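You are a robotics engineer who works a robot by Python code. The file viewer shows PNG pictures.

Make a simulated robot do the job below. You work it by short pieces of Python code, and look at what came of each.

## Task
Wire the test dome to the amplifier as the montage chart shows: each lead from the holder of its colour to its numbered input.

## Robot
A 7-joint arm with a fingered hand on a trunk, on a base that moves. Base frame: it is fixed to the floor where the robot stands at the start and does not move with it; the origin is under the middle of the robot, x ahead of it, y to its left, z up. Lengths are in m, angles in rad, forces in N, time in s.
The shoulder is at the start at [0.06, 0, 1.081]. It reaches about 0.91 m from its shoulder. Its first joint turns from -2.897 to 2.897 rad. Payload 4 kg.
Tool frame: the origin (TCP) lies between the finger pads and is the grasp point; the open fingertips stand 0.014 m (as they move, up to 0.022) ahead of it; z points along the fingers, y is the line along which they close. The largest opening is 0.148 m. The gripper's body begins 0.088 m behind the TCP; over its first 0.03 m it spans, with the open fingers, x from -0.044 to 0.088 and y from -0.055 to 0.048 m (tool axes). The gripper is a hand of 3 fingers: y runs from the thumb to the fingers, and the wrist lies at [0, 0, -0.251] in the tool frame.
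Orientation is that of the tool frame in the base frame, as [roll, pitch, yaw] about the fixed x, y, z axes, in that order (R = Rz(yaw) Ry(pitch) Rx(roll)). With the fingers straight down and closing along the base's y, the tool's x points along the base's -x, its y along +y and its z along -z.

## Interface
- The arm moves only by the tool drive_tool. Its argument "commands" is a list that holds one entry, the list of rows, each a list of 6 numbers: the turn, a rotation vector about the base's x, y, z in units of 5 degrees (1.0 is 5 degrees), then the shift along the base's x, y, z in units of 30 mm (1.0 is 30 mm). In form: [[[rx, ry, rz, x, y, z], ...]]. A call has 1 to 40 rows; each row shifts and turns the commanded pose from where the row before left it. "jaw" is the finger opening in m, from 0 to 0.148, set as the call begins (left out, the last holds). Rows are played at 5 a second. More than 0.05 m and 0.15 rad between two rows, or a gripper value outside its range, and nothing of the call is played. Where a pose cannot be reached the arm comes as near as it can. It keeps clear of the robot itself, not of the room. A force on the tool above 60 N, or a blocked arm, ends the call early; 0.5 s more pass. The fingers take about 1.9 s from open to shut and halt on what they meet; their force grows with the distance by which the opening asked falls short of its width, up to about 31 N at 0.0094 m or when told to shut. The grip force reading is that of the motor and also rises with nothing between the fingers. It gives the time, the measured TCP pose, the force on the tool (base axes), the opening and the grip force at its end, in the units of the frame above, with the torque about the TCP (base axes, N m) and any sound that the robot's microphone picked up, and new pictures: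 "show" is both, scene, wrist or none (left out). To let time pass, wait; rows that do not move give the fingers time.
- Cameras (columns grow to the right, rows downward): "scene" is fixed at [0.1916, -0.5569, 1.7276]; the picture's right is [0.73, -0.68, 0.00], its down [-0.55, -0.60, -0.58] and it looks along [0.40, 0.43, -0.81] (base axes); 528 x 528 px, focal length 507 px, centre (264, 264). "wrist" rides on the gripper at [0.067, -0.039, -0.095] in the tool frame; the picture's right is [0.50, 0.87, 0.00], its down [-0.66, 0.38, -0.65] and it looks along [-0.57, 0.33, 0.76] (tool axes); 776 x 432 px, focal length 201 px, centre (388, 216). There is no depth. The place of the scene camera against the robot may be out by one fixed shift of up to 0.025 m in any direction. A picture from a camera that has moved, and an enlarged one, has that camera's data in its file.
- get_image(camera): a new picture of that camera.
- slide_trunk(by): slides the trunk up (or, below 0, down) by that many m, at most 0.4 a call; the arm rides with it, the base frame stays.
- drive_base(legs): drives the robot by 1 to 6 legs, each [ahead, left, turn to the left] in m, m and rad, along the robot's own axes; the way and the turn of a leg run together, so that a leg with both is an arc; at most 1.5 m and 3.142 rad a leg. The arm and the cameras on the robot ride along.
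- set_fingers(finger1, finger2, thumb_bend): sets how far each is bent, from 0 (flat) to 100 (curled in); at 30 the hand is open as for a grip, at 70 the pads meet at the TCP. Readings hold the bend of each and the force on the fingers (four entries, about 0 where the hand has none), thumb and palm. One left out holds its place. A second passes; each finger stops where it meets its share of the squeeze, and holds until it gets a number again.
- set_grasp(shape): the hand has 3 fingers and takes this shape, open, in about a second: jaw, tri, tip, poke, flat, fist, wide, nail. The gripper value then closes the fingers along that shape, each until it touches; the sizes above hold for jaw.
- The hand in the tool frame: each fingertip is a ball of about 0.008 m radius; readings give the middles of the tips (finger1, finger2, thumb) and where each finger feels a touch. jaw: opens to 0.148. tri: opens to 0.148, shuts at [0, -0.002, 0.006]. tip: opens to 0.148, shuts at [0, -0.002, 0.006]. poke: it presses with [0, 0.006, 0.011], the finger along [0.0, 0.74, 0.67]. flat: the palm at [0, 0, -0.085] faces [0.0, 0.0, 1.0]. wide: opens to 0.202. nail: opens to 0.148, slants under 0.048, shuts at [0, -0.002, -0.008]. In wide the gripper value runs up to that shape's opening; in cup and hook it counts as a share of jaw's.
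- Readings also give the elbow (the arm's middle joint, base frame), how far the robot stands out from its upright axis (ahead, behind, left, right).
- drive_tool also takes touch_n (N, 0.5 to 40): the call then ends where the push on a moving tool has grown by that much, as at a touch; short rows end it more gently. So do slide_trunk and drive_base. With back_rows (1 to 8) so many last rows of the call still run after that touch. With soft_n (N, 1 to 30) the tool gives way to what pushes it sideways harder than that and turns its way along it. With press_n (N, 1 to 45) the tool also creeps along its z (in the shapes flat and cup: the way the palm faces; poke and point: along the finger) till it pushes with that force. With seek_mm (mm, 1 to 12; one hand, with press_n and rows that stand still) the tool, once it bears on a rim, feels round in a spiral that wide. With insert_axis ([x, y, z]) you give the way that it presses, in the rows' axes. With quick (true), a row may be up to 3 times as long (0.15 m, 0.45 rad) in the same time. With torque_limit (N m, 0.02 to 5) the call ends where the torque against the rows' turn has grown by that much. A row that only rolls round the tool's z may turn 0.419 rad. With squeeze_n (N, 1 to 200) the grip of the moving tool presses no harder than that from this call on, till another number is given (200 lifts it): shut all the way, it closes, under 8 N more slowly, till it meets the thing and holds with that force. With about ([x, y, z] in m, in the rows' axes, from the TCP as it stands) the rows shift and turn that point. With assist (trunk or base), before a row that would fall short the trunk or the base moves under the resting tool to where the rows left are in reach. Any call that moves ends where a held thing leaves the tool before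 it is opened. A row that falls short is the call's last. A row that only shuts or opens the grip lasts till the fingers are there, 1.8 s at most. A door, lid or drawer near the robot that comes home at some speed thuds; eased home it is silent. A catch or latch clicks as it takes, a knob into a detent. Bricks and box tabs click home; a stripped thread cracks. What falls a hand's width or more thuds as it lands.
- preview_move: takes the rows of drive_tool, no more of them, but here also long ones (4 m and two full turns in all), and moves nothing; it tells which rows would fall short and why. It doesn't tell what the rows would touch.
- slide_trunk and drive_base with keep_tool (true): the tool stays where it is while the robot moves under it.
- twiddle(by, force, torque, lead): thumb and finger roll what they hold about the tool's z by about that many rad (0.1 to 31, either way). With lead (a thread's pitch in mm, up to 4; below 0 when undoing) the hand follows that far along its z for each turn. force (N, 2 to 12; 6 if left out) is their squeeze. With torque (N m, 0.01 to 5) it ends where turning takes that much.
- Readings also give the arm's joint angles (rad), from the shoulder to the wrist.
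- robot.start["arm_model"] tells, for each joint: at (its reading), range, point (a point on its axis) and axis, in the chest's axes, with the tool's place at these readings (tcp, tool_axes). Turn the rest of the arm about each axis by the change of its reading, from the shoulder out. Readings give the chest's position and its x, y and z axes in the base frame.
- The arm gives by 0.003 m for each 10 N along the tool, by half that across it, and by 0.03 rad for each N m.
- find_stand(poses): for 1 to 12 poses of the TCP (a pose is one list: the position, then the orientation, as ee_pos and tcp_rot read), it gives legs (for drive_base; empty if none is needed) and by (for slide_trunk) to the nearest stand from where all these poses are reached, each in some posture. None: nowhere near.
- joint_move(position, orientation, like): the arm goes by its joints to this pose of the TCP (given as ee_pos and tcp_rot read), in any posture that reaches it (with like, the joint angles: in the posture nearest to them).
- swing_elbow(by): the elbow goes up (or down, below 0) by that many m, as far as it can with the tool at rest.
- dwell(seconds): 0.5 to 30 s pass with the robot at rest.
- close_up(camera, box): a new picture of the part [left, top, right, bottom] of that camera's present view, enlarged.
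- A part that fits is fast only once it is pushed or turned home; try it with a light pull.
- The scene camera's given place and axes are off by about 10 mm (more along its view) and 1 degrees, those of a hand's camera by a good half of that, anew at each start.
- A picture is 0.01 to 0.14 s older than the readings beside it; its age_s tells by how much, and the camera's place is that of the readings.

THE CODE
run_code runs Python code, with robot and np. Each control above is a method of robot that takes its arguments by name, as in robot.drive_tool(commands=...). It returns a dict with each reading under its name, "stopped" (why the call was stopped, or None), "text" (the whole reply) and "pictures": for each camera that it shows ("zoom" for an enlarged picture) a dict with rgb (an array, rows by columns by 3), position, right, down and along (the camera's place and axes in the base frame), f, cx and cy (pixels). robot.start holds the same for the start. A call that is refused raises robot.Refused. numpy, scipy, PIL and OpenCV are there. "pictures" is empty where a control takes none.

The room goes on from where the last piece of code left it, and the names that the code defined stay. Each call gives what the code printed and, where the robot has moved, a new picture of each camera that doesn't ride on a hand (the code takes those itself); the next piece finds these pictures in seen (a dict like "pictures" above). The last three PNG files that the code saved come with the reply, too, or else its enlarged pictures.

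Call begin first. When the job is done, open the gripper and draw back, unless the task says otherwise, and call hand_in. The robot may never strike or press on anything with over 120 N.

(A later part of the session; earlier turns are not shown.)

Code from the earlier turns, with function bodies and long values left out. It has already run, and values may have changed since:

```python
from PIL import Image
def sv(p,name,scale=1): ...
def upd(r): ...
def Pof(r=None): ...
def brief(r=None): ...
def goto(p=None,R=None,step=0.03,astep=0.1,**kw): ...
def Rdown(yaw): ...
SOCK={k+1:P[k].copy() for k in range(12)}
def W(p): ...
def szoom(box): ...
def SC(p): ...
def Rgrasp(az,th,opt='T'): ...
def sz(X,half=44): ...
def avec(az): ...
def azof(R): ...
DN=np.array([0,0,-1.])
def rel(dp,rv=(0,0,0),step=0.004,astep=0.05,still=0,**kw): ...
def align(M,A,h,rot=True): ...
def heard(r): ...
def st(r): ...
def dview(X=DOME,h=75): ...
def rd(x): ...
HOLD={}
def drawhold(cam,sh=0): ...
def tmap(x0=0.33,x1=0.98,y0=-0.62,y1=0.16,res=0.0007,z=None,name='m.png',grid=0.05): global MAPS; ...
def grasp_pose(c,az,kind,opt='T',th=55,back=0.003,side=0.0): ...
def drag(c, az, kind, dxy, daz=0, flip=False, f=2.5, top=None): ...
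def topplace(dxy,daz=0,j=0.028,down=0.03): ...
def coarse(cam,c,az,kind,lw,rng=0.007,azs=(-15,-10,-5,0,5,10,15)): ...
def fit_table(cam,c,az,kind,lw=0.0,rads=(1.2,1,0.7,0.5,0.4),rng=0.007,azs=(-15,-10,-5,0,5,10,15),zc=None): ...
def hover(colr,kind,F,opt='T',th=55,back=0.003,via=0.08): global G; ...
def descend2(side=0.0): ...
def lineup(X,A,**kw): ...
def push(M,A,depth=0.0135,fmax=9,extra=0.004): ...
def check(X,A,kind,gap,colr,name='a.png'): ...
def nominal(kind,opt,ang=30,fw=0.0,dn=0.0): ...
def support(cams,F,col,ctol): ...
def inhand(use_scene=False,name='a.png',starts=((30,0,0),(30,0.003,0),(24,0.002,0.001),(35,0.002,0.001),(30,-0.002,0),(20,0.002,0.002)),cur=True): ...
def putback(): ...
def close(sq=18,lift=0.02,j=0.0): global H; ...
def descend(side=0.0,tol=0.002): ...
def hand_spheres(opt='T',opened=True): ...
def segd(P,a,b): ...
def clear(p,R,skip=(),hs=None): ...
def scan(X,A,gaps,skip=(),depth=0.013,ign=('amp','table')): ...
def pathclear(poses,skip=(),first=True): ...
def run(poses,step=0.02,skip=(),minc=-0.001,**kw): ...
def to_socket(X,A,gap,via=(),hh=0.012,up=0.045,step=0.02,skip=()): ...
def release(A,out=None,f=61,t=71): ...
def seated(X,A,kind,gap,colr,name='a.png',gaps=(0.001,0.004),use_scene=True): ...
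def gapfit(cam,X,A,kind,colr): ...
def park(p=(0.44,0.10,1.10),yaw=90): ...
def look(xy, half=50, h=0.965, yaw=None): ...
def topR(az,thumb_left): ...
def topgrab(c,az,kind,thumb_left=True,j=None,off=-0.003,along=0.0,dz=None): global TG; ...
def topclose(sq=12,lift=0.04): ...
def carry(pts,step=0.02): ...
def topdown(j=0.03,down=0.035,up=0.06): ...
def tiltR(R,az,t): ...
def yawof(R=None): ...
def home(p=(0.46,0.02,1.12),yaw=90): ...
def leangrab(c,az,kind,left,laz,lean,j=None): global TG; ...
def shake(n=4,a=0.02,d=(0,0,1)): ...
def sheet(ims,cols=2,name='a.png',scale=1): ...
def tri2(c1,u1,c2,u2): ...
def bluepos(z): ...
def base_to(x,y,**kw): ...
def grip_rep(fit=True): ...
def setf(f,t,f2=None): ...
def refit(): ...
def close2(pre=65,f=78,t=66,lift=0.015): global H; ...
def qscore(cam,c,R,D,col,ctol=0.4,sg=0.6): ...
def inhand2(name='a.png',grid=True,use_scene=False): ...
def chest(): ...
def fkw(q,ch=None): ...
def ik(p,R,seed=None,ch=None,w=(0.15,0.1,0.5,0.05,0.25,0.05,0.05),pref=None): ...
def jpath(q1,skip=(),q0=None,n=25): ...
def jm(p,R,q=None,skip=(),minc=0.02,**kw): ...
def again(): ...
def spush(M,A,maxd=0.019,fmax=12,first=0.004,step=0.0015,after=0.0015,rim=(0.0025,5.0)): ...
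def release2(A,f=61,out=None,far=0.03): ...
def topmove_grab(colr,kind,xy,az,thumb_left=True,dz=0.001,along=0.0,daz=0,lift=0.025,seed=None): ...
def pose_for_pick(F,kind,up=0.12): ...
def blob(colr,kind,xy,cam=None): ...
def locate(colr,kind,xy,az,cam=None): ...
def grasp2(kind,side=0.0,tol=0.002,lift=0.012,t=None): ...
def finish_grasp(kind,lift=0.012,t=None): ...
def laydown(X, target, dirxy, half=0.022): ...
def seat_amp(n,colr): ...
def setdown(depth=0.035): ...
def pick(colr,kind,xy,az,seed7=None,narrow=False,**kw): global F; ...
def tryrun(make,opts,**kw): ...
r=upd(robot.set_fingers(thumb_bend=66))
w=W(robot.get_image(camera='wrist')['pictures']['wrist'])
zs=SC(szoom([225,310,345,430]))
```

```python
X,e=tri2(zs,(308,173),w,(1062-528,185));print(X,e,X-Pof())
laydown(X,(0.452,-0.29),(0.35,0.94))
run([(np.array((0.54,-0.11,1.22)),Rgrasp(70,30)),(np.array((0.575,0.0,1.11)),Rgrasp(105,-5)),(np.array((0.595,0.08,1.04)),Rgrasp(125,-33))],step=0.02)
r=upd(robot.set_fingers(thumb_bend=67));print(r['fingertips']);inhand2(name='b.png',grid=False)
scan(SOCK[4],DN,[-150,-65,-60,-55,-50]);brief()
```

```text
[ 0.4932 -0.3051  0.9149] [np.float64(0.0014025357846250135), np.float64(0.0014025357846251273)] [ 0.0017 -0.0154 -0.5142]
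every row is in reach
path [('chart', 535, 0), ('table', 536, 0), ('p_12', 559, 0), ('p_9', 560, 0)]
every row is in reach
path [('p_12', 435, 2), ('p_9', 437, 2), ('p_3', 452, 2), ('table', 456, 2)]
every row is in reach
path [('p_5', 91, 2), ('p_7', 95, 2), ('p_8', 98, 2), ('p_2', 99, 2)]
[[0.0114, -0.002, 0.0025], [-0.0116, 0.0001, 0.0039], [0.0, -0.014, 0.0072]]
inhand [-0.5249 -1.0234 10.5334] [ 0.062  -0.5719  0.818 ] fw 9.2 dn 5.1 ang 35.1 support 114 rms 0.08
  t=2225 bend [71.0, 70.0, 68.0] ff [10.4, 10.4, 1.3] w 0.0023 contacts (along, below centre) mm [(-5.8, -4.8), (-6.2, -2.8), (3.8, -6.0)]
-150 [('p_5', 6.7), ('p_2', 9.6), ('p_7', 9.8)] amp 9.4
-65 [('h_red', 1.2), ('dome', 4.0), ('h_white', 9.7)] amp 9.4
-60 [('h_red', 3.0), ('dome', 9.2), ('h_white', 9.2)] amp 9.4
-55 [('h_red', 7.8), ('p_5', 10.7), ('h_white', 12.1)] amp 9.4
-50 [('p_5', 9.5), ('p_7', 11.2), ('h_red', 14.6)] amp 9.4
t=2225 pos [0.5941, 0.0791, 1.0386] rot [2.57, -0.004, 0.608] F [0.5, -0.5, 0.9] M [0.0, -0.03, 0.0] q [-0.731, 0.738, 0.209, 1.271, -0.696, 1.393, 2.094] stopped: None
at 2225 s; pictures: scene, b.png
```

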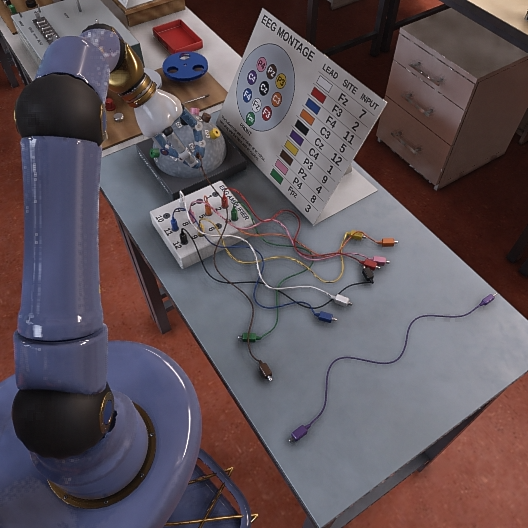

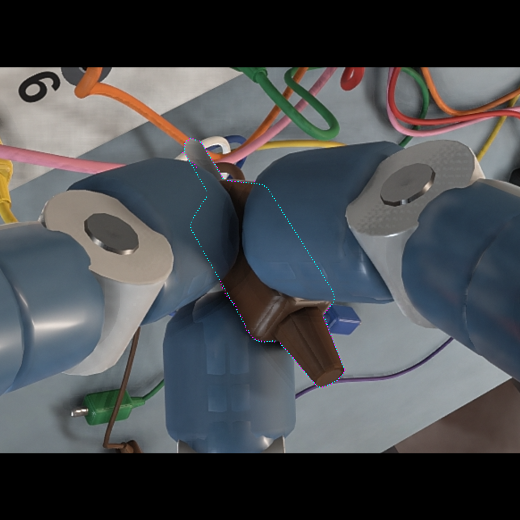

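```python
to_socket(SOCK[4],DN,avec(-51),step=0.012)
M=lineup(SOCK[4],DN,lw=0.3)
```

```text
path [('p_5', 16, 1), ('p_7', 17, 1), ('p_8', 27, 1), ('h_white', 29, 1)]
every row is in reach
path [('p_7', 47, 0), ('p_5', 49, 0), ('p_8', 57, 0), ('p_2', 65, 0)]
F [0.5, -1.1, -0.4]
every row is in reach
path [('p_5', 16, 0), ('p_7', 17, 0), ('p_8', 27, 0), ('h_white', 29, 0)]
t=2228 pos [0.5965, 0.1019, 0.9442] rot [2.528, 0.065, 0.633] F [-0.7, 0.6, -0.1] M [-0.01, 0.04, 0.04] q [-0.798, 0.977, 0.169, 1.147, -0.724, 1.365, 2.122] stopped: None
w 0.0023 gf 10.8 bend [71.0, 70.0, 68.0] ff [10.3, 10.5, 0.0, 0.0, 1.0, 0.0] F [-0.7, 0.6, -0.1] 
  tips [[0.0114, -0.002, 0.0025], [-0.0116, 0.0001, 0.0039], [0.0, -0.014, 0.0072]] 
  touch [[0.0046, -0.0017, 0.0023], [-0.008, -0.0009, 0.0033], [0.0003, -0.0084, 0.0112]]
ring [(array([-0.287 , -0.2302,  0.2513]), np.float32(93.119316)), (array([ 0.0952, -0.3633, -0.2398]), np.float32(58.746983))] 
 h 12.3 lat [ 0.5506 -0.8758  0.    ] tilt 2.7 inhand [ 0.0331 -1.2983  9.7331] [ 0.0394 -0.5424  0.8392] n [111, 119] rms 0.11
ring [(array([ 0.4183,  0.3428, -0.3888]), np.float32(61.97195)), (array([ 0.0952, -0.3633, -0.2398]), np.float32(51.792892))] 
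 h 2.8 lat [0.5966 0.3114 0.    ] tilt 0.2 inhand [ 0.1791 -1.3333  9.5351] [ 0.0375 -0.5364  0.8431] n [111, 116] rms 0.11
at 2229 s; pictures: scene, a.png
```

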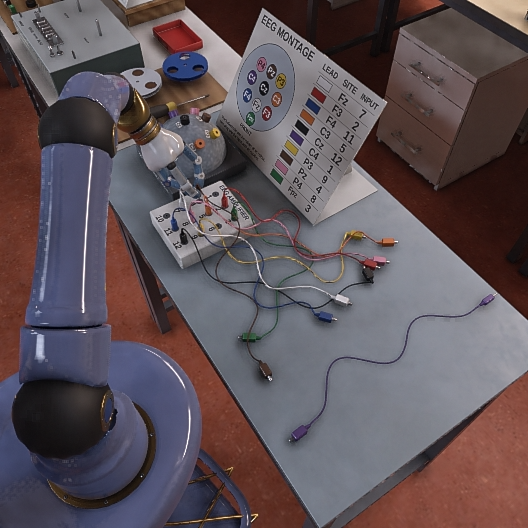

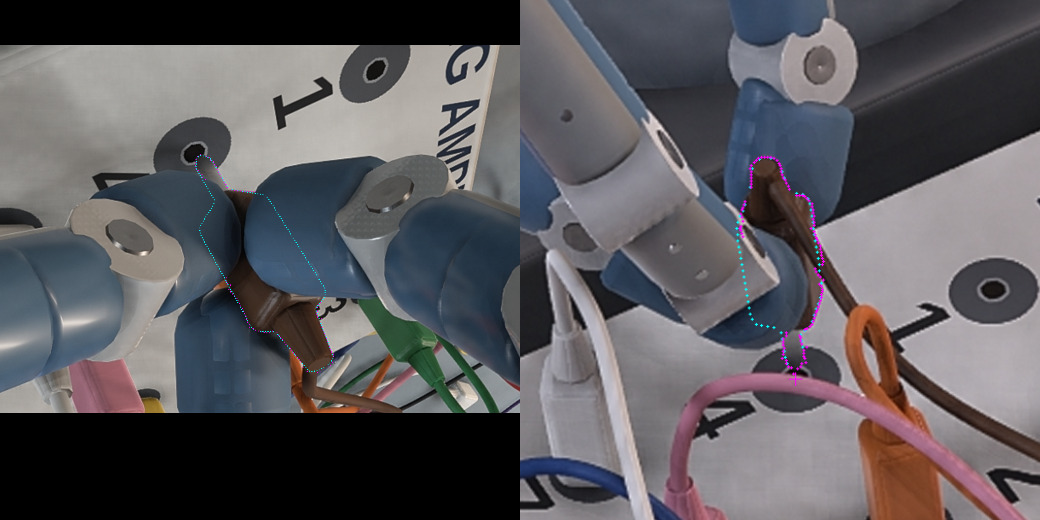

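```python
seat_amp(4,'brown')
goto([0.52,0.06,1.13]);home((0.44,0.04,1.15))
tmap(0.34,0.94,-0.58,0.16,0.0007)
sv(sz(SOCK[5]+[0,0,0.03],60),'b.png',1.3)
```

```text
d 2.1 fa 0.1 fl 0.8 [10.7, 10.3, 0.7] [] 
d 2.3 fa 1.3 fl 0.6 [10.7, 10.7, 0.6] [] 
d 4.5 fa 2.7 fl 0.5 [11.0, 11.1, 0.2] [] 
d 5.4 fa 1.7 fl 0.5 [10.8, 11.1, 0.2] [] 
d 6.3 fa 2.5 fl 0.2 [11.0, 11.2, 0.4] [] 
d 8.4 fa 3.9 fl 0.3 [11.4, 11.1, 0.2] [] 
d 9.6 fa 6.3 fl 0.4 [11.6, 11.5, 0.2] [] 
d 10.1 fa 7.0 fl 0.7 [12.0, 11.6, 0.2] [] 
d 12.1 fa 6.0 fl 0.5 [11.8, 11.8, 0.1] [] 
d 14.2 fa 5.5 fl 0.3 [11.6, 11.7, 0.2] ['heard: snap'] 
after d 14.7 fa 8.8 []
unloaded 8.9 -> [0.02, -0.88, 3.15] []
[0.1, 0.1, 0.0, 0.0, 0.2, 0.0] [0.0, -0.4, 0.0] [] [-0.0003, -0.0132, 0.0064]
[-0.7, 0.7, -1.3] None []
[0.3, 1.1, -0.6] None []
brown gap 0.0 score 0.56
t=2254 pos [0.4393, 0.0393, 1.1496] rot [-3.138, 0.0, 1.569] F [0.1, 0.1, -1.1] M [-0.01, -0.04, -0.01] q [-0.778, 0.129, -0.021, 1.724, 0.003, 1.29, 0.773] stopped: None
at 2254 s; pictures: scene, a.png, m.png, b.png
```

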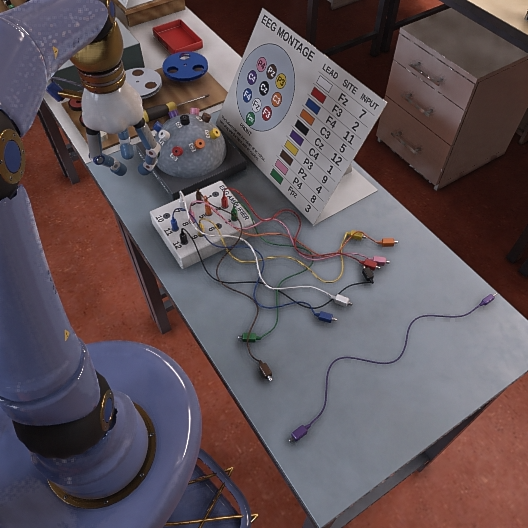

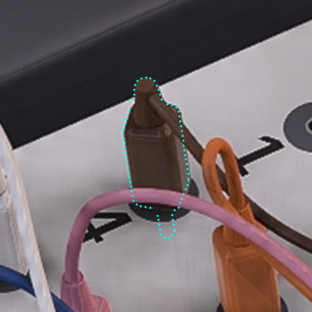

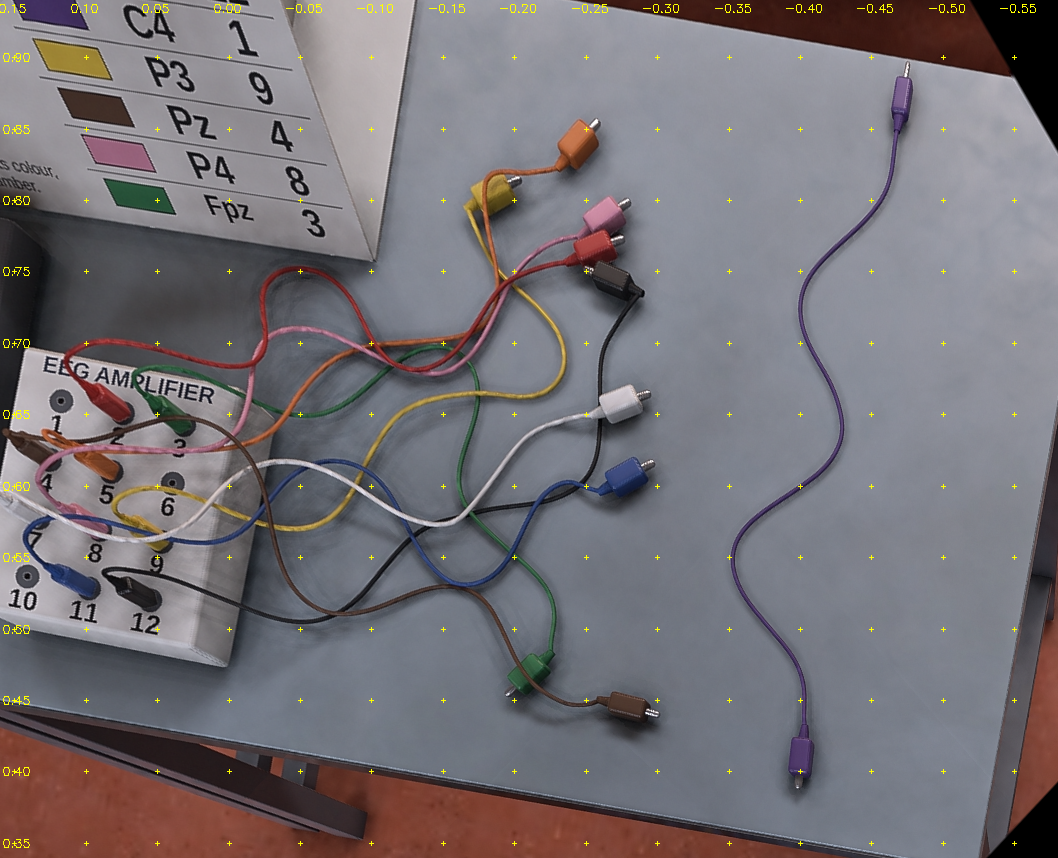

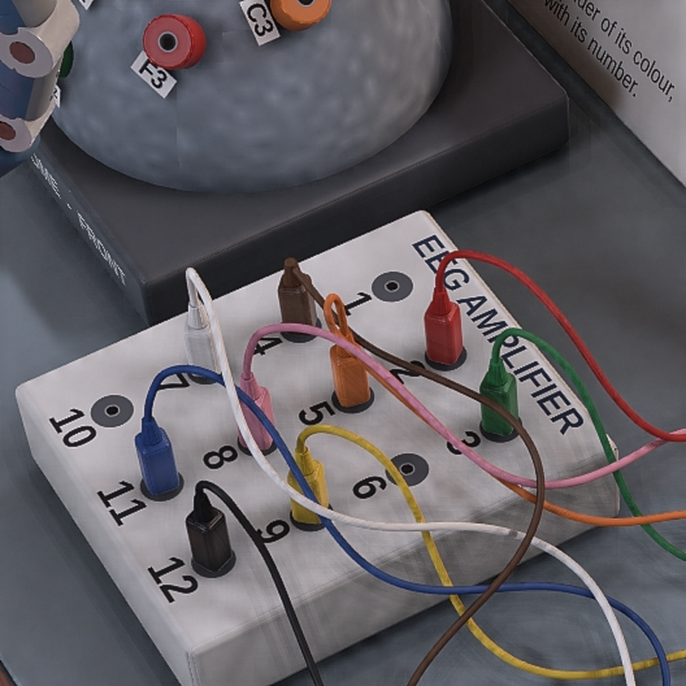

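```python
pick('purple','slim',(0.872,-0.47),-8)
scan(SOCK[1],DN,[-210,-195,-180,-165,-150,-135,-120,-75,-60,-45,-30,0,30,60])
```

```text
located purple [ 0.8711 -0.471   0.8579] az -10.1 184 0.14
q [ 0.64  0.83  0.37  1.56  0.01 -0.14  2.8 ]
jpath [('chart', 78), ('table', 119), ('p_3', 127), ('p_2', 142)] z 0.99..1.15 mid [ 0.73 -0.09  1.05] lowest elbow/wrist 1.14
t=2257 pos [0.8426, -0.4646, 0.9907] rot [-2.184, -0.001, -1.748] F [0.4, 0.2, -0.3] M [0.01, -0.03, 0.01] q [0.641, 0.826, 0.374, 1.557, 0.033, -0.138, 2.777] stopped: None
every row is in reach
t=2259 pos [0.8416, -0.4667, 0.8943] rot [-2.18, 0.0, -1.745] F [-0.2, -0.1, 0.2] M [-0.01, 0.01, 0.02] q [0.71, 1.065, 0.48, 1.52, 0.093, -0.304, 2.559] stopped: None
wrist [ 0.8729 -0.4744  0.858 ] az -9.3 117 0.10 diff [ 1.823  -3.4154  0.0468] cam-ee [ 2.1833 -0.9439 -0.9203]
touch dz -0.5 xy [-1.2491  1.2564] [1.0, 1.0, 0.0, 0.0, 0.0, 0.1] [-0.3, 0.3, 1.7] [[0.0206, 0.0165, 0.0111], [-0.0211, 0.0178, 0.0106], None]
w 0.0111 gf 20.3 bend [70.0, 69.0, 68.0] ff [15.9, 15.9, 0.0, 0.1, 9.4, 0.1] F [0.1, -0.4, 0.0] 
  tips [[0.0105, 0.0019, 0.004], [-0.0123, 0.0031, 0.0043], [0.0005, -0.0051, 0.002]] 
  touch [[0.0062, 0.002, 0.0046], [-0.0058, 0.0026, 0.0038], [-0.0003, -0.0013, 0.0047]]
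w 0.0116 gf 20.4 bend [70.0, 69.0, 68.0] ff [17.1, 17.1, 0.0, 0.0, 8.6, 0.0] F [-1.3, 0.3, 0.5] 
  tips [[0.0097, 0.0022, 0.0038], [-0.0123, 0.0031, 0.0043], [-0.0004, -0.0052, 0.0013]] 
  touch [[0.006, 0.0024, 0.0035], [-0.006, 0.0029, 0.0036], [0.0006, -0.001, 0.0052]]
inhand [0.4629 0.6424 8.6915] [-0.0069 -0.547   0.8371] fw 6.9 dn 5.3 ang 33.2 support 96 rms 0.08
  t=2270 bend [70.0, 69.0, 68.0] ff [10.3, 10.4, 4.8] w 0.0 contacts (along, below centre) mm [(-4.1, -0.9), (-5.2, -0.7), (-1.1, -4.2)]
t=2270 pos [0.8676, -0.4718, 0.8791] rot [-2.181, -0.001, -1.737] F [0.1, 0.4, 0.1] M [-0.01, -0.01, -0.01] q [0.677, 1.152, 0.475, 1.368, 0.103, -0.239, 2.527] stopped: None
-210 [('p_2', 4.4), ('p_4', 15.5), ('p_5', 16.8)] amp 7.1
-195 [('p_2', -1.2), ('p_4', 20.4), ('p_5', 21.5)] amp 7.1
-180 [('p_2', -1.3), ('p_4', 18.3), ('p_5', 26.9)] amp 7.1
-165 [('p_2', 2.9), ('p_4', 13.2), ('p_5', 31.8)] amp 7.1
-150 [('p_2', 8.0), ('p_4', 8.3), ('h_orange', 30.0)] amp 7.1
-135 [('p_4', 3.4), ('p_2', 12.7), ('h_orange', 19.0)] amp 7.1
-120 [('p_4', -2.3), ('h_orange', 4.6), ('p_2', 17.2)] amp 7.1
-75 [('dome', 1.0), ('h_orange', 3.4), ('p_4', 4.7)] amp 7.1
-60 [('dome', 4.0), ('p_2', 10.0), ('p_4', 10.0)] amp 7.1
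-45 [('p_2', 5.0), ('p_4', 5.4), ('h_red', 5.7)] amp 7.1
-30 [('p_4', -4.0), ('p_2', -0.6), ('p_7', 12.3)] amp 7.1
0 [('p_4', -7.6), ('p_2', 0.6), ('p_7', 5.2)] amp 7.1
30 [('p_5', -8.6), ('p_4', 10.5), ('p_2', 11.5)] amp 7.1
60 [('p_2', -3.2), ('p_4', 3.0), ('p_5', 8.4)] amp 7.1
at 2270 s; pictures: scene, a.png, b.png
```

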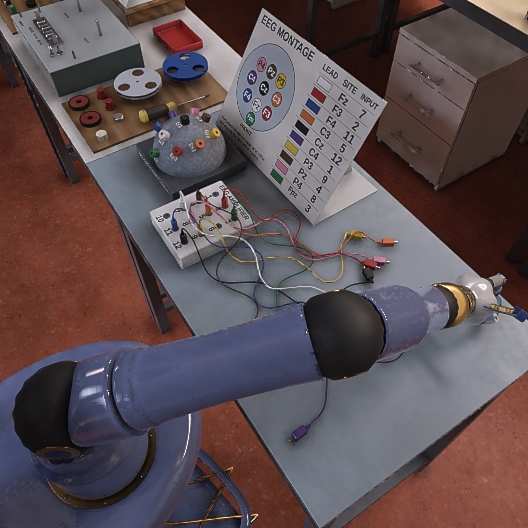

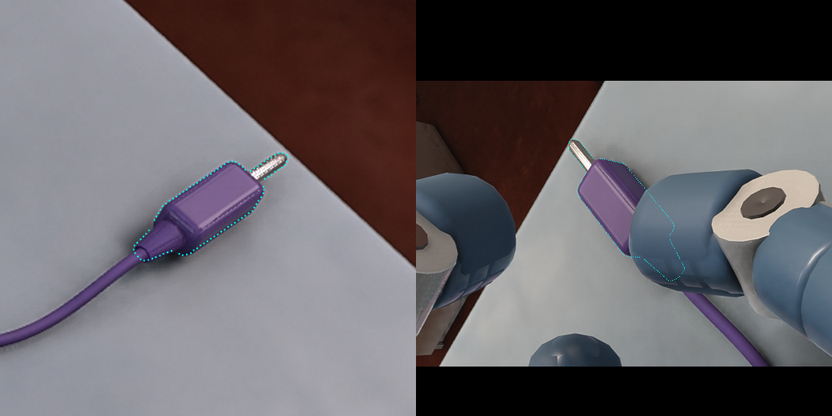

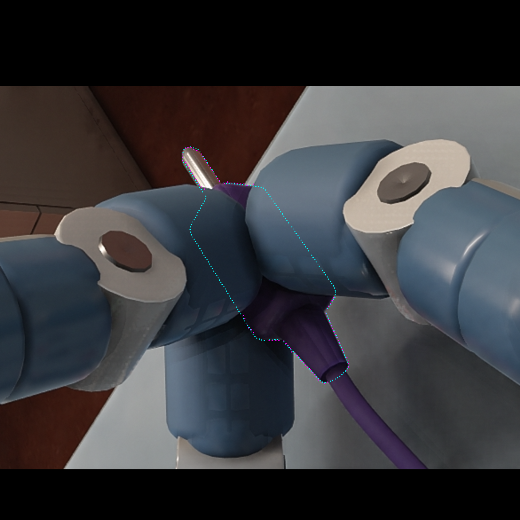

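```python
o=tryrun(lambda a,t:[(np.array((0.82,-0.46,1.0)),Rgrasp(0,55)),(np.array((0.64,-0.42,1.24)),Rgrasp(a,t)),(np.array((0.50,-0.39,1.36)),Rgrasp(a+10,t)),(np.array((0.50,-0.39,1.44)),Rgrasp(a+10,t)),(np.array((0.55,-0.30,1.43)),Rgrasp(a+10,t))],[(30,55),(35,50),(25,45),(40,55)],step=0.016)
upd(robot.dwell(seconds=3));grip_rep(False);brief()
w=W(robot.get_image(camera='wrist')['pictures']['wrist']);zs=SC(szoom([240,290,360,410]))
sheet([zs,w],2,'a.png')
```

```text
option (30, 55)
every row is in reach
path [('table', 18, 0), ('chart', 304, 0), ('amp', 389, 0), ('p_3', 405, 0)]
  t=2287 bend [69.0, 69.0, 68.0] ff [9.9, 10.0, 3.1] w 0.0 contacts (along, below centre) mm [(-4.3, -1.5), (-4.5, -0.6), (-4.1, -1.9)]
t=2287 pos [0.5517, -0.3012, 1.4302] rot [-2.183, -0.003, -0.876] F [0.5, 0.1, -0.2] M [-0.02, 0.01, 0.01] q [2.086, 0.541, 2.124, 1.447, 0.154, 1.232, 2.389] stopped: None
at 2288 s; pictures: scene, a.png
```

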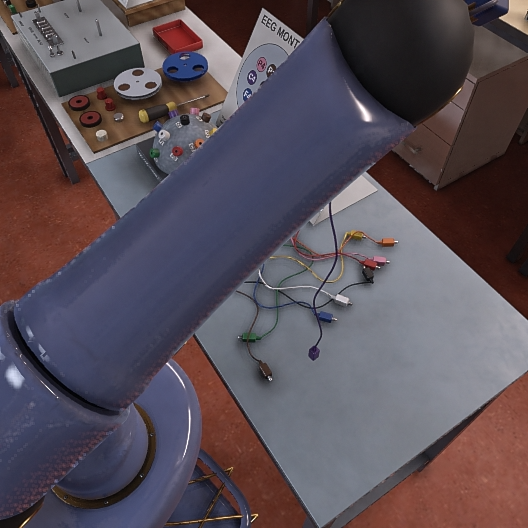

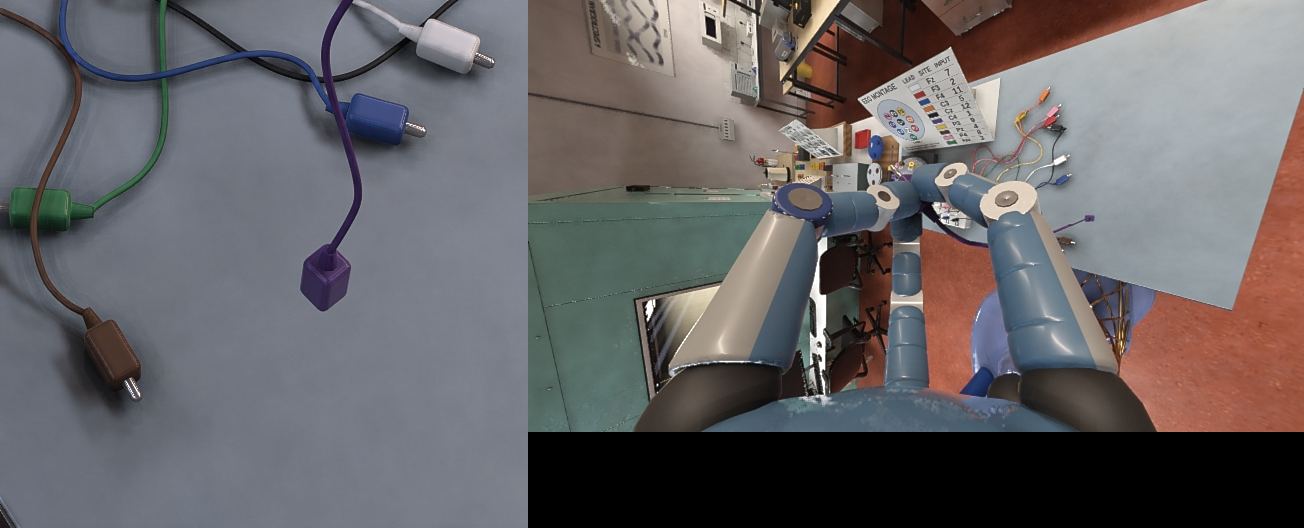

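```python
X,e=tri2(zs,(325,278),w,(1089-528,218));print(X,e,X-Pof())
laydown(X,(0.53,-0.30),(0.25,0.97))
run([(np.array((0.60,-0.13,1.20)),Rgrasp(40,30)),(np.array((0.62,-0.05,1.11)),Rgrasp(38,0))],step=0.02)
base_to(0.13,0.03,keep_tool=True)
run([(np.array((0.635,0.07,1.04)),Rgrasp(32,-30))],step=0.015)
inhand2(name='b.png');brief()
scan(SOCK[1],DN,[-155,-150,-145,-140])
```

```text
[ 0.5075 -0.3344  0.9246] [np.float64(0.00044314348138977137), np.float64(0.00044314348138986206)] [-0.0442 -0.0332 -0.5056]
every row is in reach
path [('chart', 467, 0), ('table', 527, 0), ('p_3', 533, 0), ('p_9', 536, 0)]
every row is in reach
path [('chart', 369, 2), ('p_3', 410, 2), ('p_9', 416, 2), ('p_12', 423, 2)]
every row is in reach
path [('p_3', 164, 1), ('p_9', 176, 1), ('p_2', 181, 1), ('p_5', 182, 1)]
base [0.1267, 0.0306, 0.014] None [0.619, -0.0523, 1.111]
every row is in reach
path [('p_2', 91, 0), ('p_4', 95, 0), ('p_5', 97, 0), ('p_3', 101, 0)]
inhand [-0.4362  0.0726  9.1275] [-0.0012 -0.7096  0.7046] fw 6.4 dn 6.5 ang 45.2 support 84 rms 0.09
  t=2309 bend [70.0, 69.0, 66.0] ff [10.0, 9.8, 0.0] w 0.0002 contacts (along, below centre) mm [(-4.2, -3.1), (-4.8, -3.1), None]
t=2309 pos [0.6352, 0.0688, 1.0407] rot [2.619, 0.0, -1.011] F [-0.7, -0.7, -0.2] M [0.0, -0.01, -0.03] q [2.435, -0.958, 2.117, 1.253, 0.421, 1.707, 2.337] stopped: None
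-155 [('p_2', 8.6), ('p_4', 12.0), ('h_yellow', 25.3)] amp 6.3
-150 [('p_2', 10.0), ('p_4', 10.6), ('h_yellow', 20.4)] amp 6.3
-145 [('p_4', 9.3), ('p_2', 11.3), ('h_orange', 14.3)] amp 6.3
-140 [('p_4', 8.1), ('h_orange', 8.3), ('p_2', 12.7)] amp 6.3
at 2309 s; pictures: scene, b.png
```

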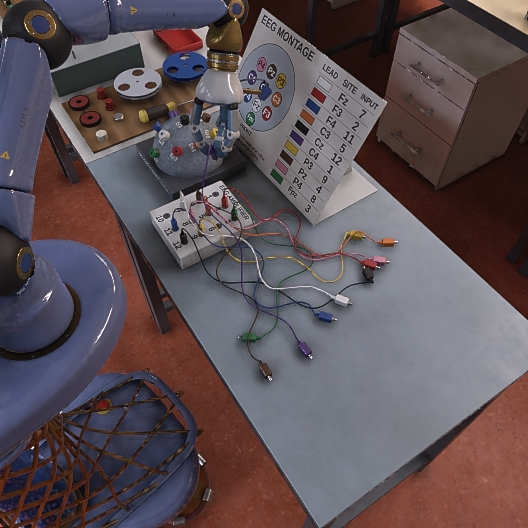

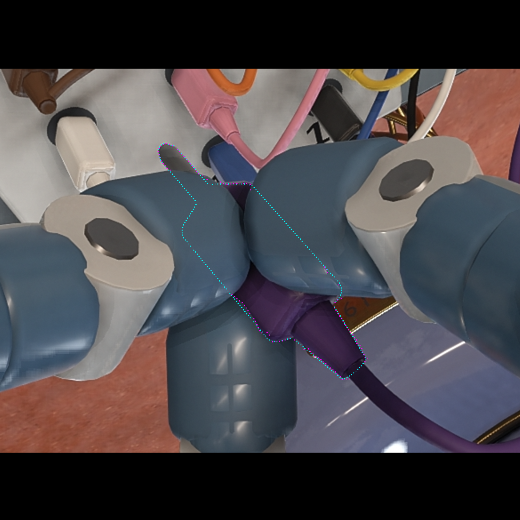

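```python
to_socket(SOCK[1],DN,avec(-149),step=0.012)
M=lineup(SOCK[1],DN)
```

```text
path [('p_2', 16, 1), ('p_4', 16, 1), ('amp', 31, 1), ('h_orange', 36, 1)]
every row is in reach
path [('p_4', 48, 0), ('p_2', 48, 0), ('h_orange', 51, 0), ('h_yellow', 64, 0)]
F [-0.7, 0.1, 0.3]
every row is in reach
path [('p_2', 16, 0), ('p_4', 16, 0), ('amp', 31, 0), ('h_orange', 36, 0)]
t=2313 pos [0.6451, 0.0927, 0.9415] rot [2.355, -0.002, -1.031] F [-0.4, 0.3, -1.2] M [0.02, 0.0, 0.0] q [2.566, -1.309, 2.222, 0.883, 0.459, 1.913, 2.484] stopped: None
w 0.0002 gf 10.1 bend [70.0, 69.0, 66.0] ff [9.9, 9.8, 0.0, 0.0, 0.1, 0.0] F [-0.4, 0.3, -1.2] 
  tips [[0.0103, -0.0005, 0.0034], [-0.0114, 0.0009, 0.0041], [-0.0003, -0.0111, 0.0029]] 
  touch [[0.0048, 0.0013, 0.004], [-0.0055, 0.0016, 0.0046], None]
ring [(array([ 0.1934,  0.5096, -0.2267]), np.float32(90.12782)), (array([ 0.0164, -0.3034, -0.2285]), np.float32(66.053505))] 
 h 12.5 lat [-0.7064 -0.371   0.    ] tilt 0.9 inhand [-0.616  -0.0146  9.688 ] [-0.0121 -0.7003  0.7138] n [101, 133] rms 0.10
ring [(array([ 0.1047,  0.3165, -0.1334]), np.float32(72.863396)), (array([ 0.0164, -0.3034, -0.2285]), np.float32(56.39284))] 
 h 3.0 lat [-0.9681 -0.6375  0.    ] tilt 0.2 inhand [-1.1612  0.1882 10.6501] [-0.0104 -0.6995  0.7145] n [102, 129] rms 0.10
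at 2314 s; pictures: scene, a.png
```

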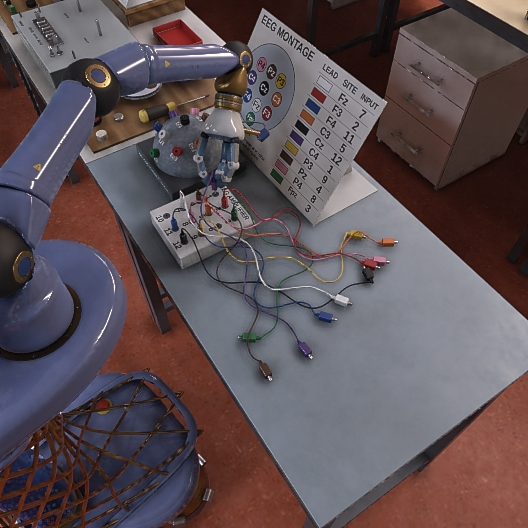

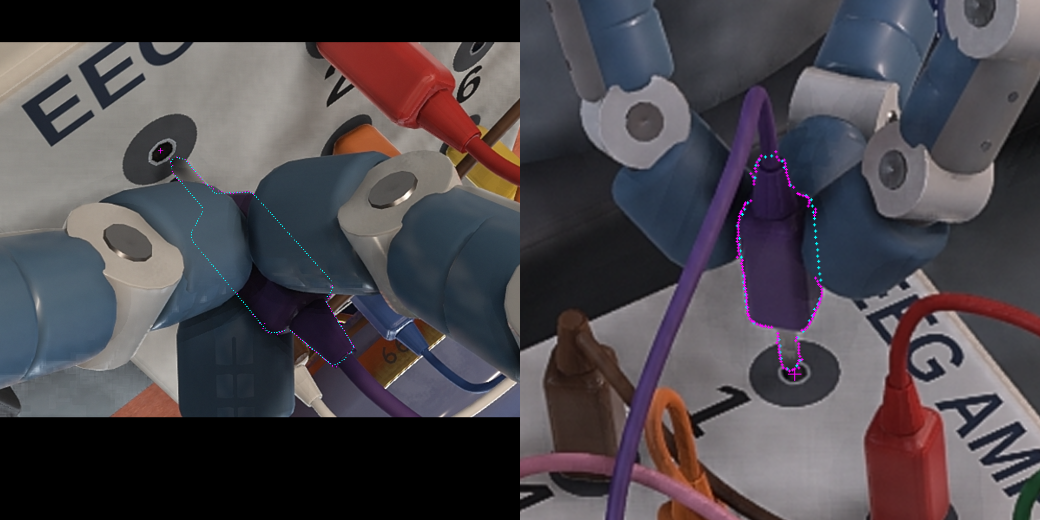

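```python
seat_amp(1,'purple')
goto([0.58,0.08,1.14]);home((0.46,0.12,1.15))
tmap(0.38,0.94,-0.42,0.40,0.0008)
sv(sz(SOCK[5]+[0,0,0.03],60),'b.png',1.3)
```

```text
d 2.3 fa 0.8 fl 0.5 [10.1, 9.9, 0.0] [] 
d 3.9 fa 1.7 fl 0.7 [10.4, 10.1, 0.0] [] 
d 5.7 fa 2.3 fl 0.5 [10.4, 10.3, 0.0] [] 
d 6.0 fa 1.8 fl 0.8 [10.3, 10.7, 0.0] [] 
d 7.0 fa 4.7 fl 0.8 [10.6, 10.8, 0.1] [] 
d 7.3 fa 4.8 fl 0.9 [10.7, 10.9, 0.0] [] 
d 8.9 fa 6.8 fl 1.1 [10.8, 11.4, 0.2] [] 
d 10.7 fa 8.1 fl 1.0 [11.3, 11.4, 0.0] [] 
d 11.9 fa 5.9 fl 0.9 [11.2, 11.4, 0.2] [] 
d 14.5 fa 6.7 fl 1.3 [10.6, 11.5, 0.1] ['heard: snap'] 
after d 14.6 fa 9.8 []
unloaded 9.5 -> [1.1, 0.62, 3.5] []
[0.1, 0.0, 0.0, 0.0, 4.8, 0.0] [-1.1, -1.3, 5.0] [] [0.0002, -0.0121, 0.0045]
[0.1, -1.0, 0.0] None []
[0.3, -0.3, 0.0] None []
purple gap -0.4 score 0.77
t=2342 pos [0.4586, 0.1202, 1.1504] rot [-3.138, 0.0, 1.57] F [0.1, -0.9, -0.2] M [0.02, -0.01, 0.03] q [-0.243, -0.206, 0.059, 2.084, 0.014, 1.267, 0.312] stopped: None
at 2342 s; pictures: scene, a.png, m.png, b.png
```

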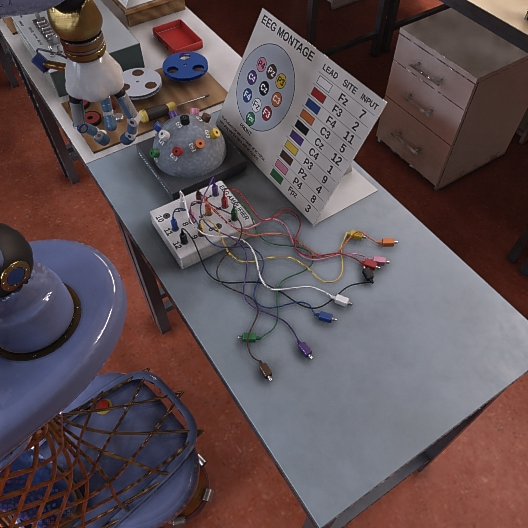

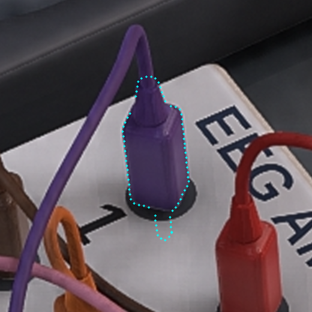

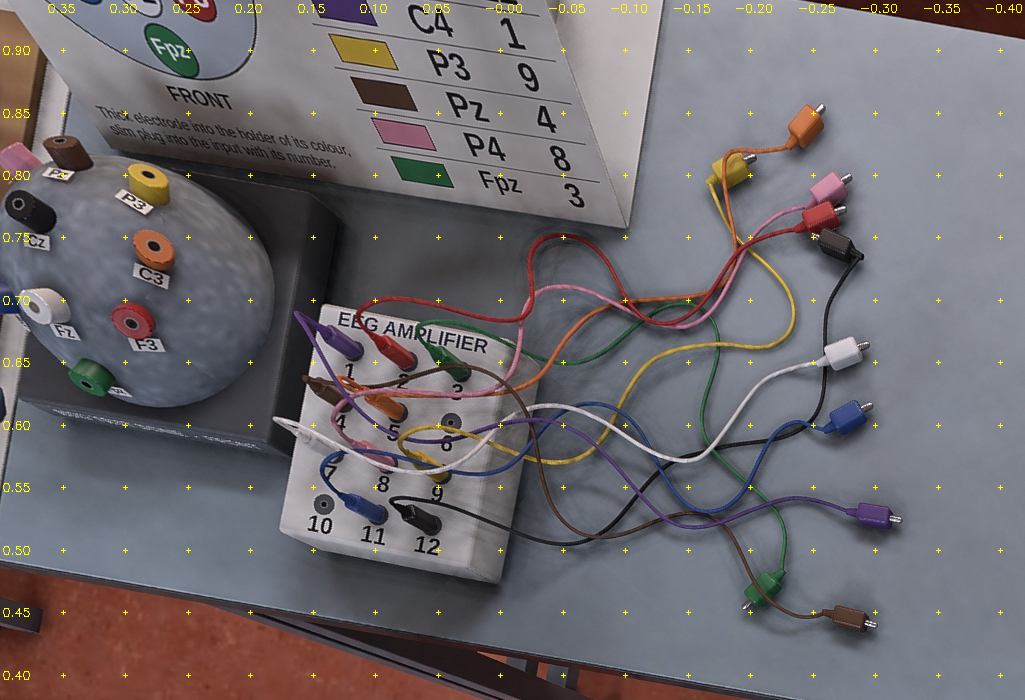

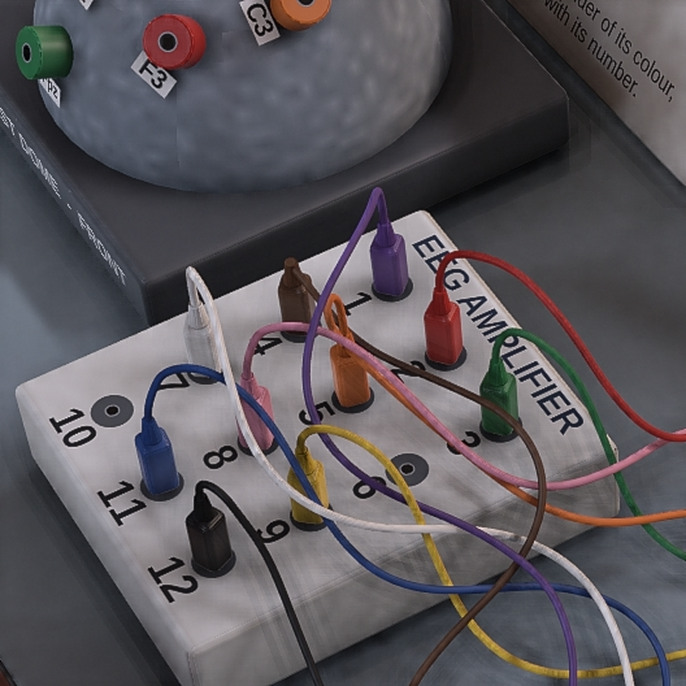

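```python
print(HOLD)
sheet([szoom([215,5,395,230]),sz(np.array([0.765,-0.262,0.86]),36),szoom([140,100,235,195])],3,'a.png',1.1)
```

```text
{'green': (array([0.5975, 0.2627, 0.9255]), array([-0.8986,  0.1481,  0.413 ])), 'red': (array([0.6272, 0.2035, 0.9517]), array([-0.6063, -0.4313,  0.6681])), 'white': (array([0.6303, 0.2574, 0.9662]), array([-0.5766,  0.0967,  0.8113])), 'blue': (array([0.6458, 0.3092, 0.9515]), array([-0.4267,  0.6067,  0.6707])), 'orange': (array([0.6776, 0.18  , 0.9591]), array([-0.1137, -0.6615,  0.7413])), 'black': (array([0.6893, 0.2471, 0.9856]), array([ 0.0014, -0.0042,  1.    ])), 'purple': (array([0.7014, 0.314 , 0.9599]), array([0.1202, 0.651 , 0.7495])), 'yellow': (array([0.7307, 0.1875, 0.9546]), array([ 0.4071, -0.5892,  0.6979])), 'brown': (array([0.7457, 0.2368, 0.9666]), array([ 0.5585, -0.1068,  0.8226])), 'pink': (array([0.7489, 0.289 , 0.956 ]), array([0.5817, 0.4033, 0.7063]))}
at 2342 s; pictures: a.png
```

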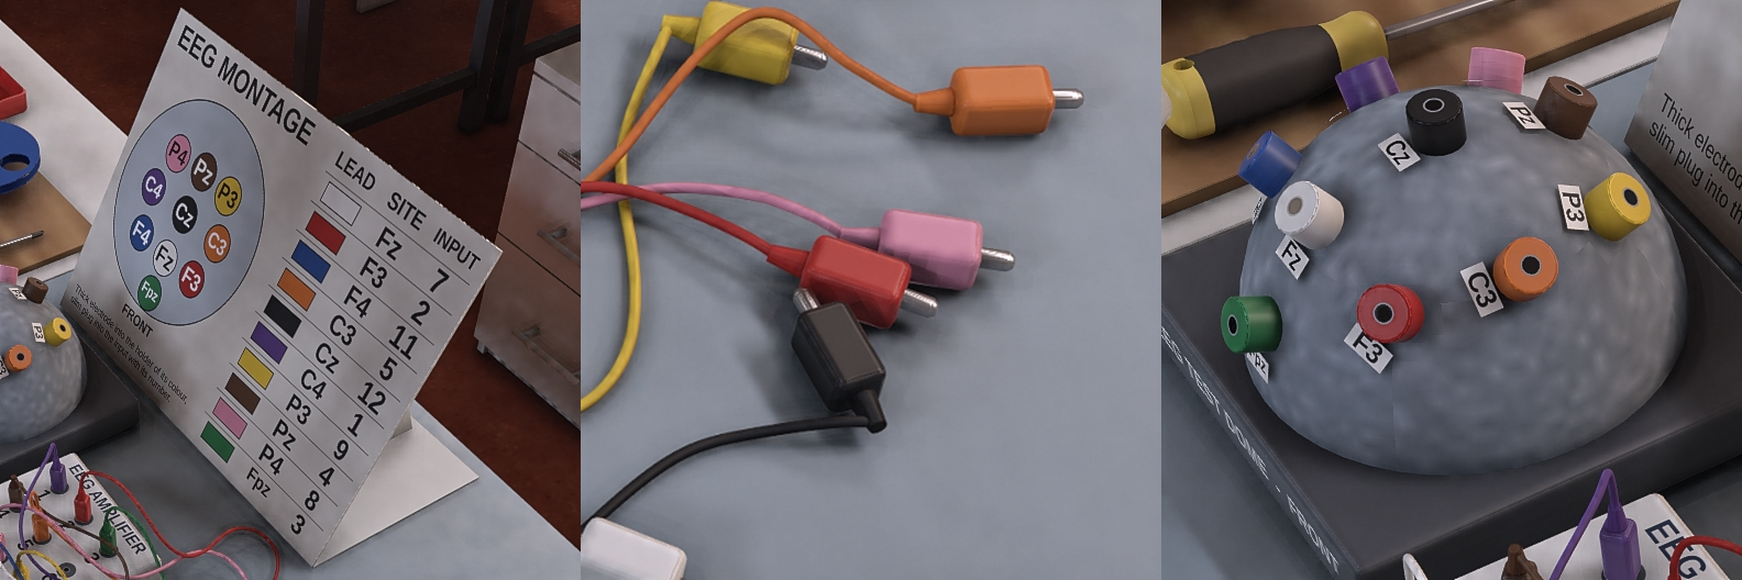

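```python
base_to(0.11,-0.15)
F=locate('red','thick',(0.766,-0.255),-68);c=F['c'];az=azof(F['R'])
R=Rdown(az+90);jm(np.array([c[0],c[1],0.99]),R)
drag(c,az,'thick',avec(az)*0.07,flip=True,f=2.0)
goto([0.62,-0.15,1.1],step=0.03)
sheet([F['im'],sz(np.array([0.775,-0.29,0.86]),50)],2,'a.png')
```

```text
base [0.1095, -0.1552, 0.015] None [0.4434, -0.0611, 1.149]
located red [ 0.7641 -0.2569  0.8595] az -66.9 186 0.12
q [ 0.19  0.89 -0.    1.02  0.    1.24  0.99]
jpath [('chart', 82), ('table', 123), ('p_3', 198), ('p_9', 209)] z 0.99..1.15 mid [ 0.64 -0.12  1.11] lowest elbow/wrist 1.24
t=2346 pos [0.7638, -0.2558, 0.9898] rot [-3.141, 0.004, 0.406] F [-1.3, 0.0, 0.4] M [-0.03, -0.01, -0.04] q [0.185, 0.885, -0.005, 1.018, 0.002, 1.243, 0.988] stopped: None
every row is in reach
touch [-0.2542  0.2702 -0.2   ] [0.3, 0.7, 0.1, 0.0, 0.0, 0.0] [None, [-0.0083, 0.0046, 0.0146], None]
[0.79, -0.3197, 0.8799] Fm None [0.0, 0.1, 0.0, 0.0, 0.1, 0.0] None []
at 2359 s; pictures: scene, a.png
```

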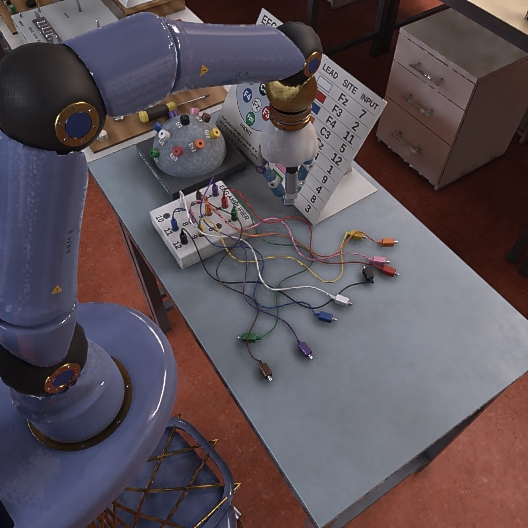

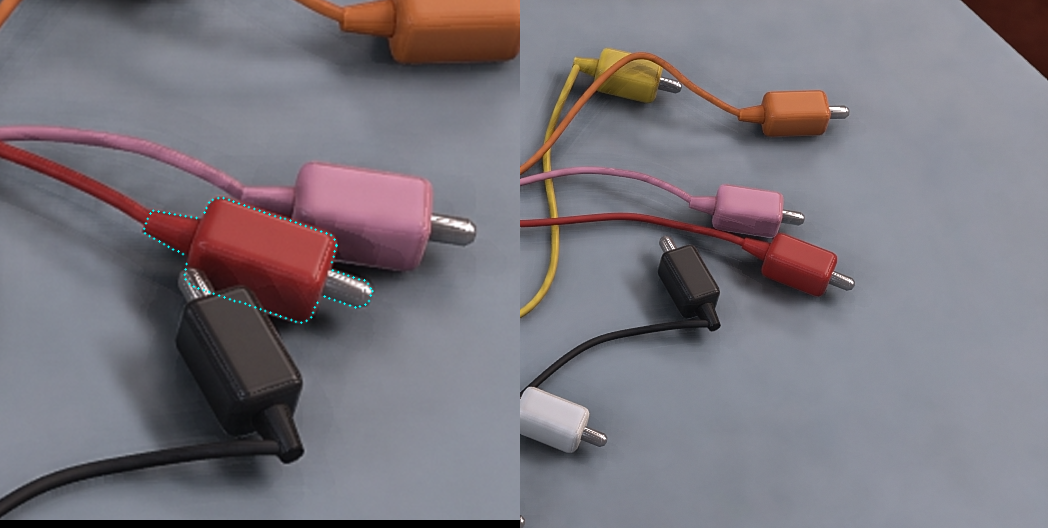

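```python
F=topmove_grab('red','thick',(0.782,-0.296),-68,thumb_left=True,dz=0.002,along=0.002,lift=0.015)
carry([(0.772,-0.335,0.885,-72)],step=0.008)
topdown(j=0.032,down=0.03,up=0.08)
goto([0.66,-0.20,1.08],step=0.03)
F=locate('red','thick',(0.772,-0.333),-72)
sheet([Image.open('a.png'),sz(F['c'],50)],2,'b.png')
```

```text
located red [ 0.7806 -0.2937  0.8595] az -70.4 218 0.12
q [ 0.24  1.   -0.01  0.83  0.01  1.32  2.57]
jpath [('table', 115), ('chart', 121), ('p_3', 209), ('amp', 226)] z 0.98..1.10 mid [ 0.72 -0.21  1.06] lowest elbow/wrist 1.23
t=2361 pos [0.7807, -0.2948, 0.9821] rot [-3.141, 0.003, -1.229] F [-0.3, -0.1, 1.0] M [0.01, -0.01, 0.0] q [0.227, 1.0, -0.047, 0.822, 0.045, 1.323, 2.552] stopped: None
every row is in reach
down [-0.003   0.1028  1.2   ] [0.1, 0.1, 0.0, 0.1, 0.0, 0.1] None
w 0.0204 gf 8.5 bend [68.0, 68.0, 64.0] ff [8.3, 3.2, 0.0, 0.0, 8.5, 0.0] F [-0.1, 0.5, -0.1] 
  tips [[0.0108, 0.0058, 0.0045], [-0.0123, 0.007, 0.0049], [-0.0003, -0.0175, 0.0052]] 
  touch [[0.0102, 0.0034, 0.0062], [-0.0097, 0.001, 0.0035], [-0.0015, -0.0118, 0.0046]]
every row is in reach
path [('table', 17, 0), ('chart', 154, 0), ('amp', 253, 0), ('p_3', 281, 0)]
placed at [0.7719, -0.3352, 0.8679] True [9.4, 5.6, 0.0, 0.1, 11.3, 0.0]
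located red [ 0.7745 -0.3275  0.8595] az -87.6 217 0.14
at 2383 s; pictures: scene, a.png, b.png
```

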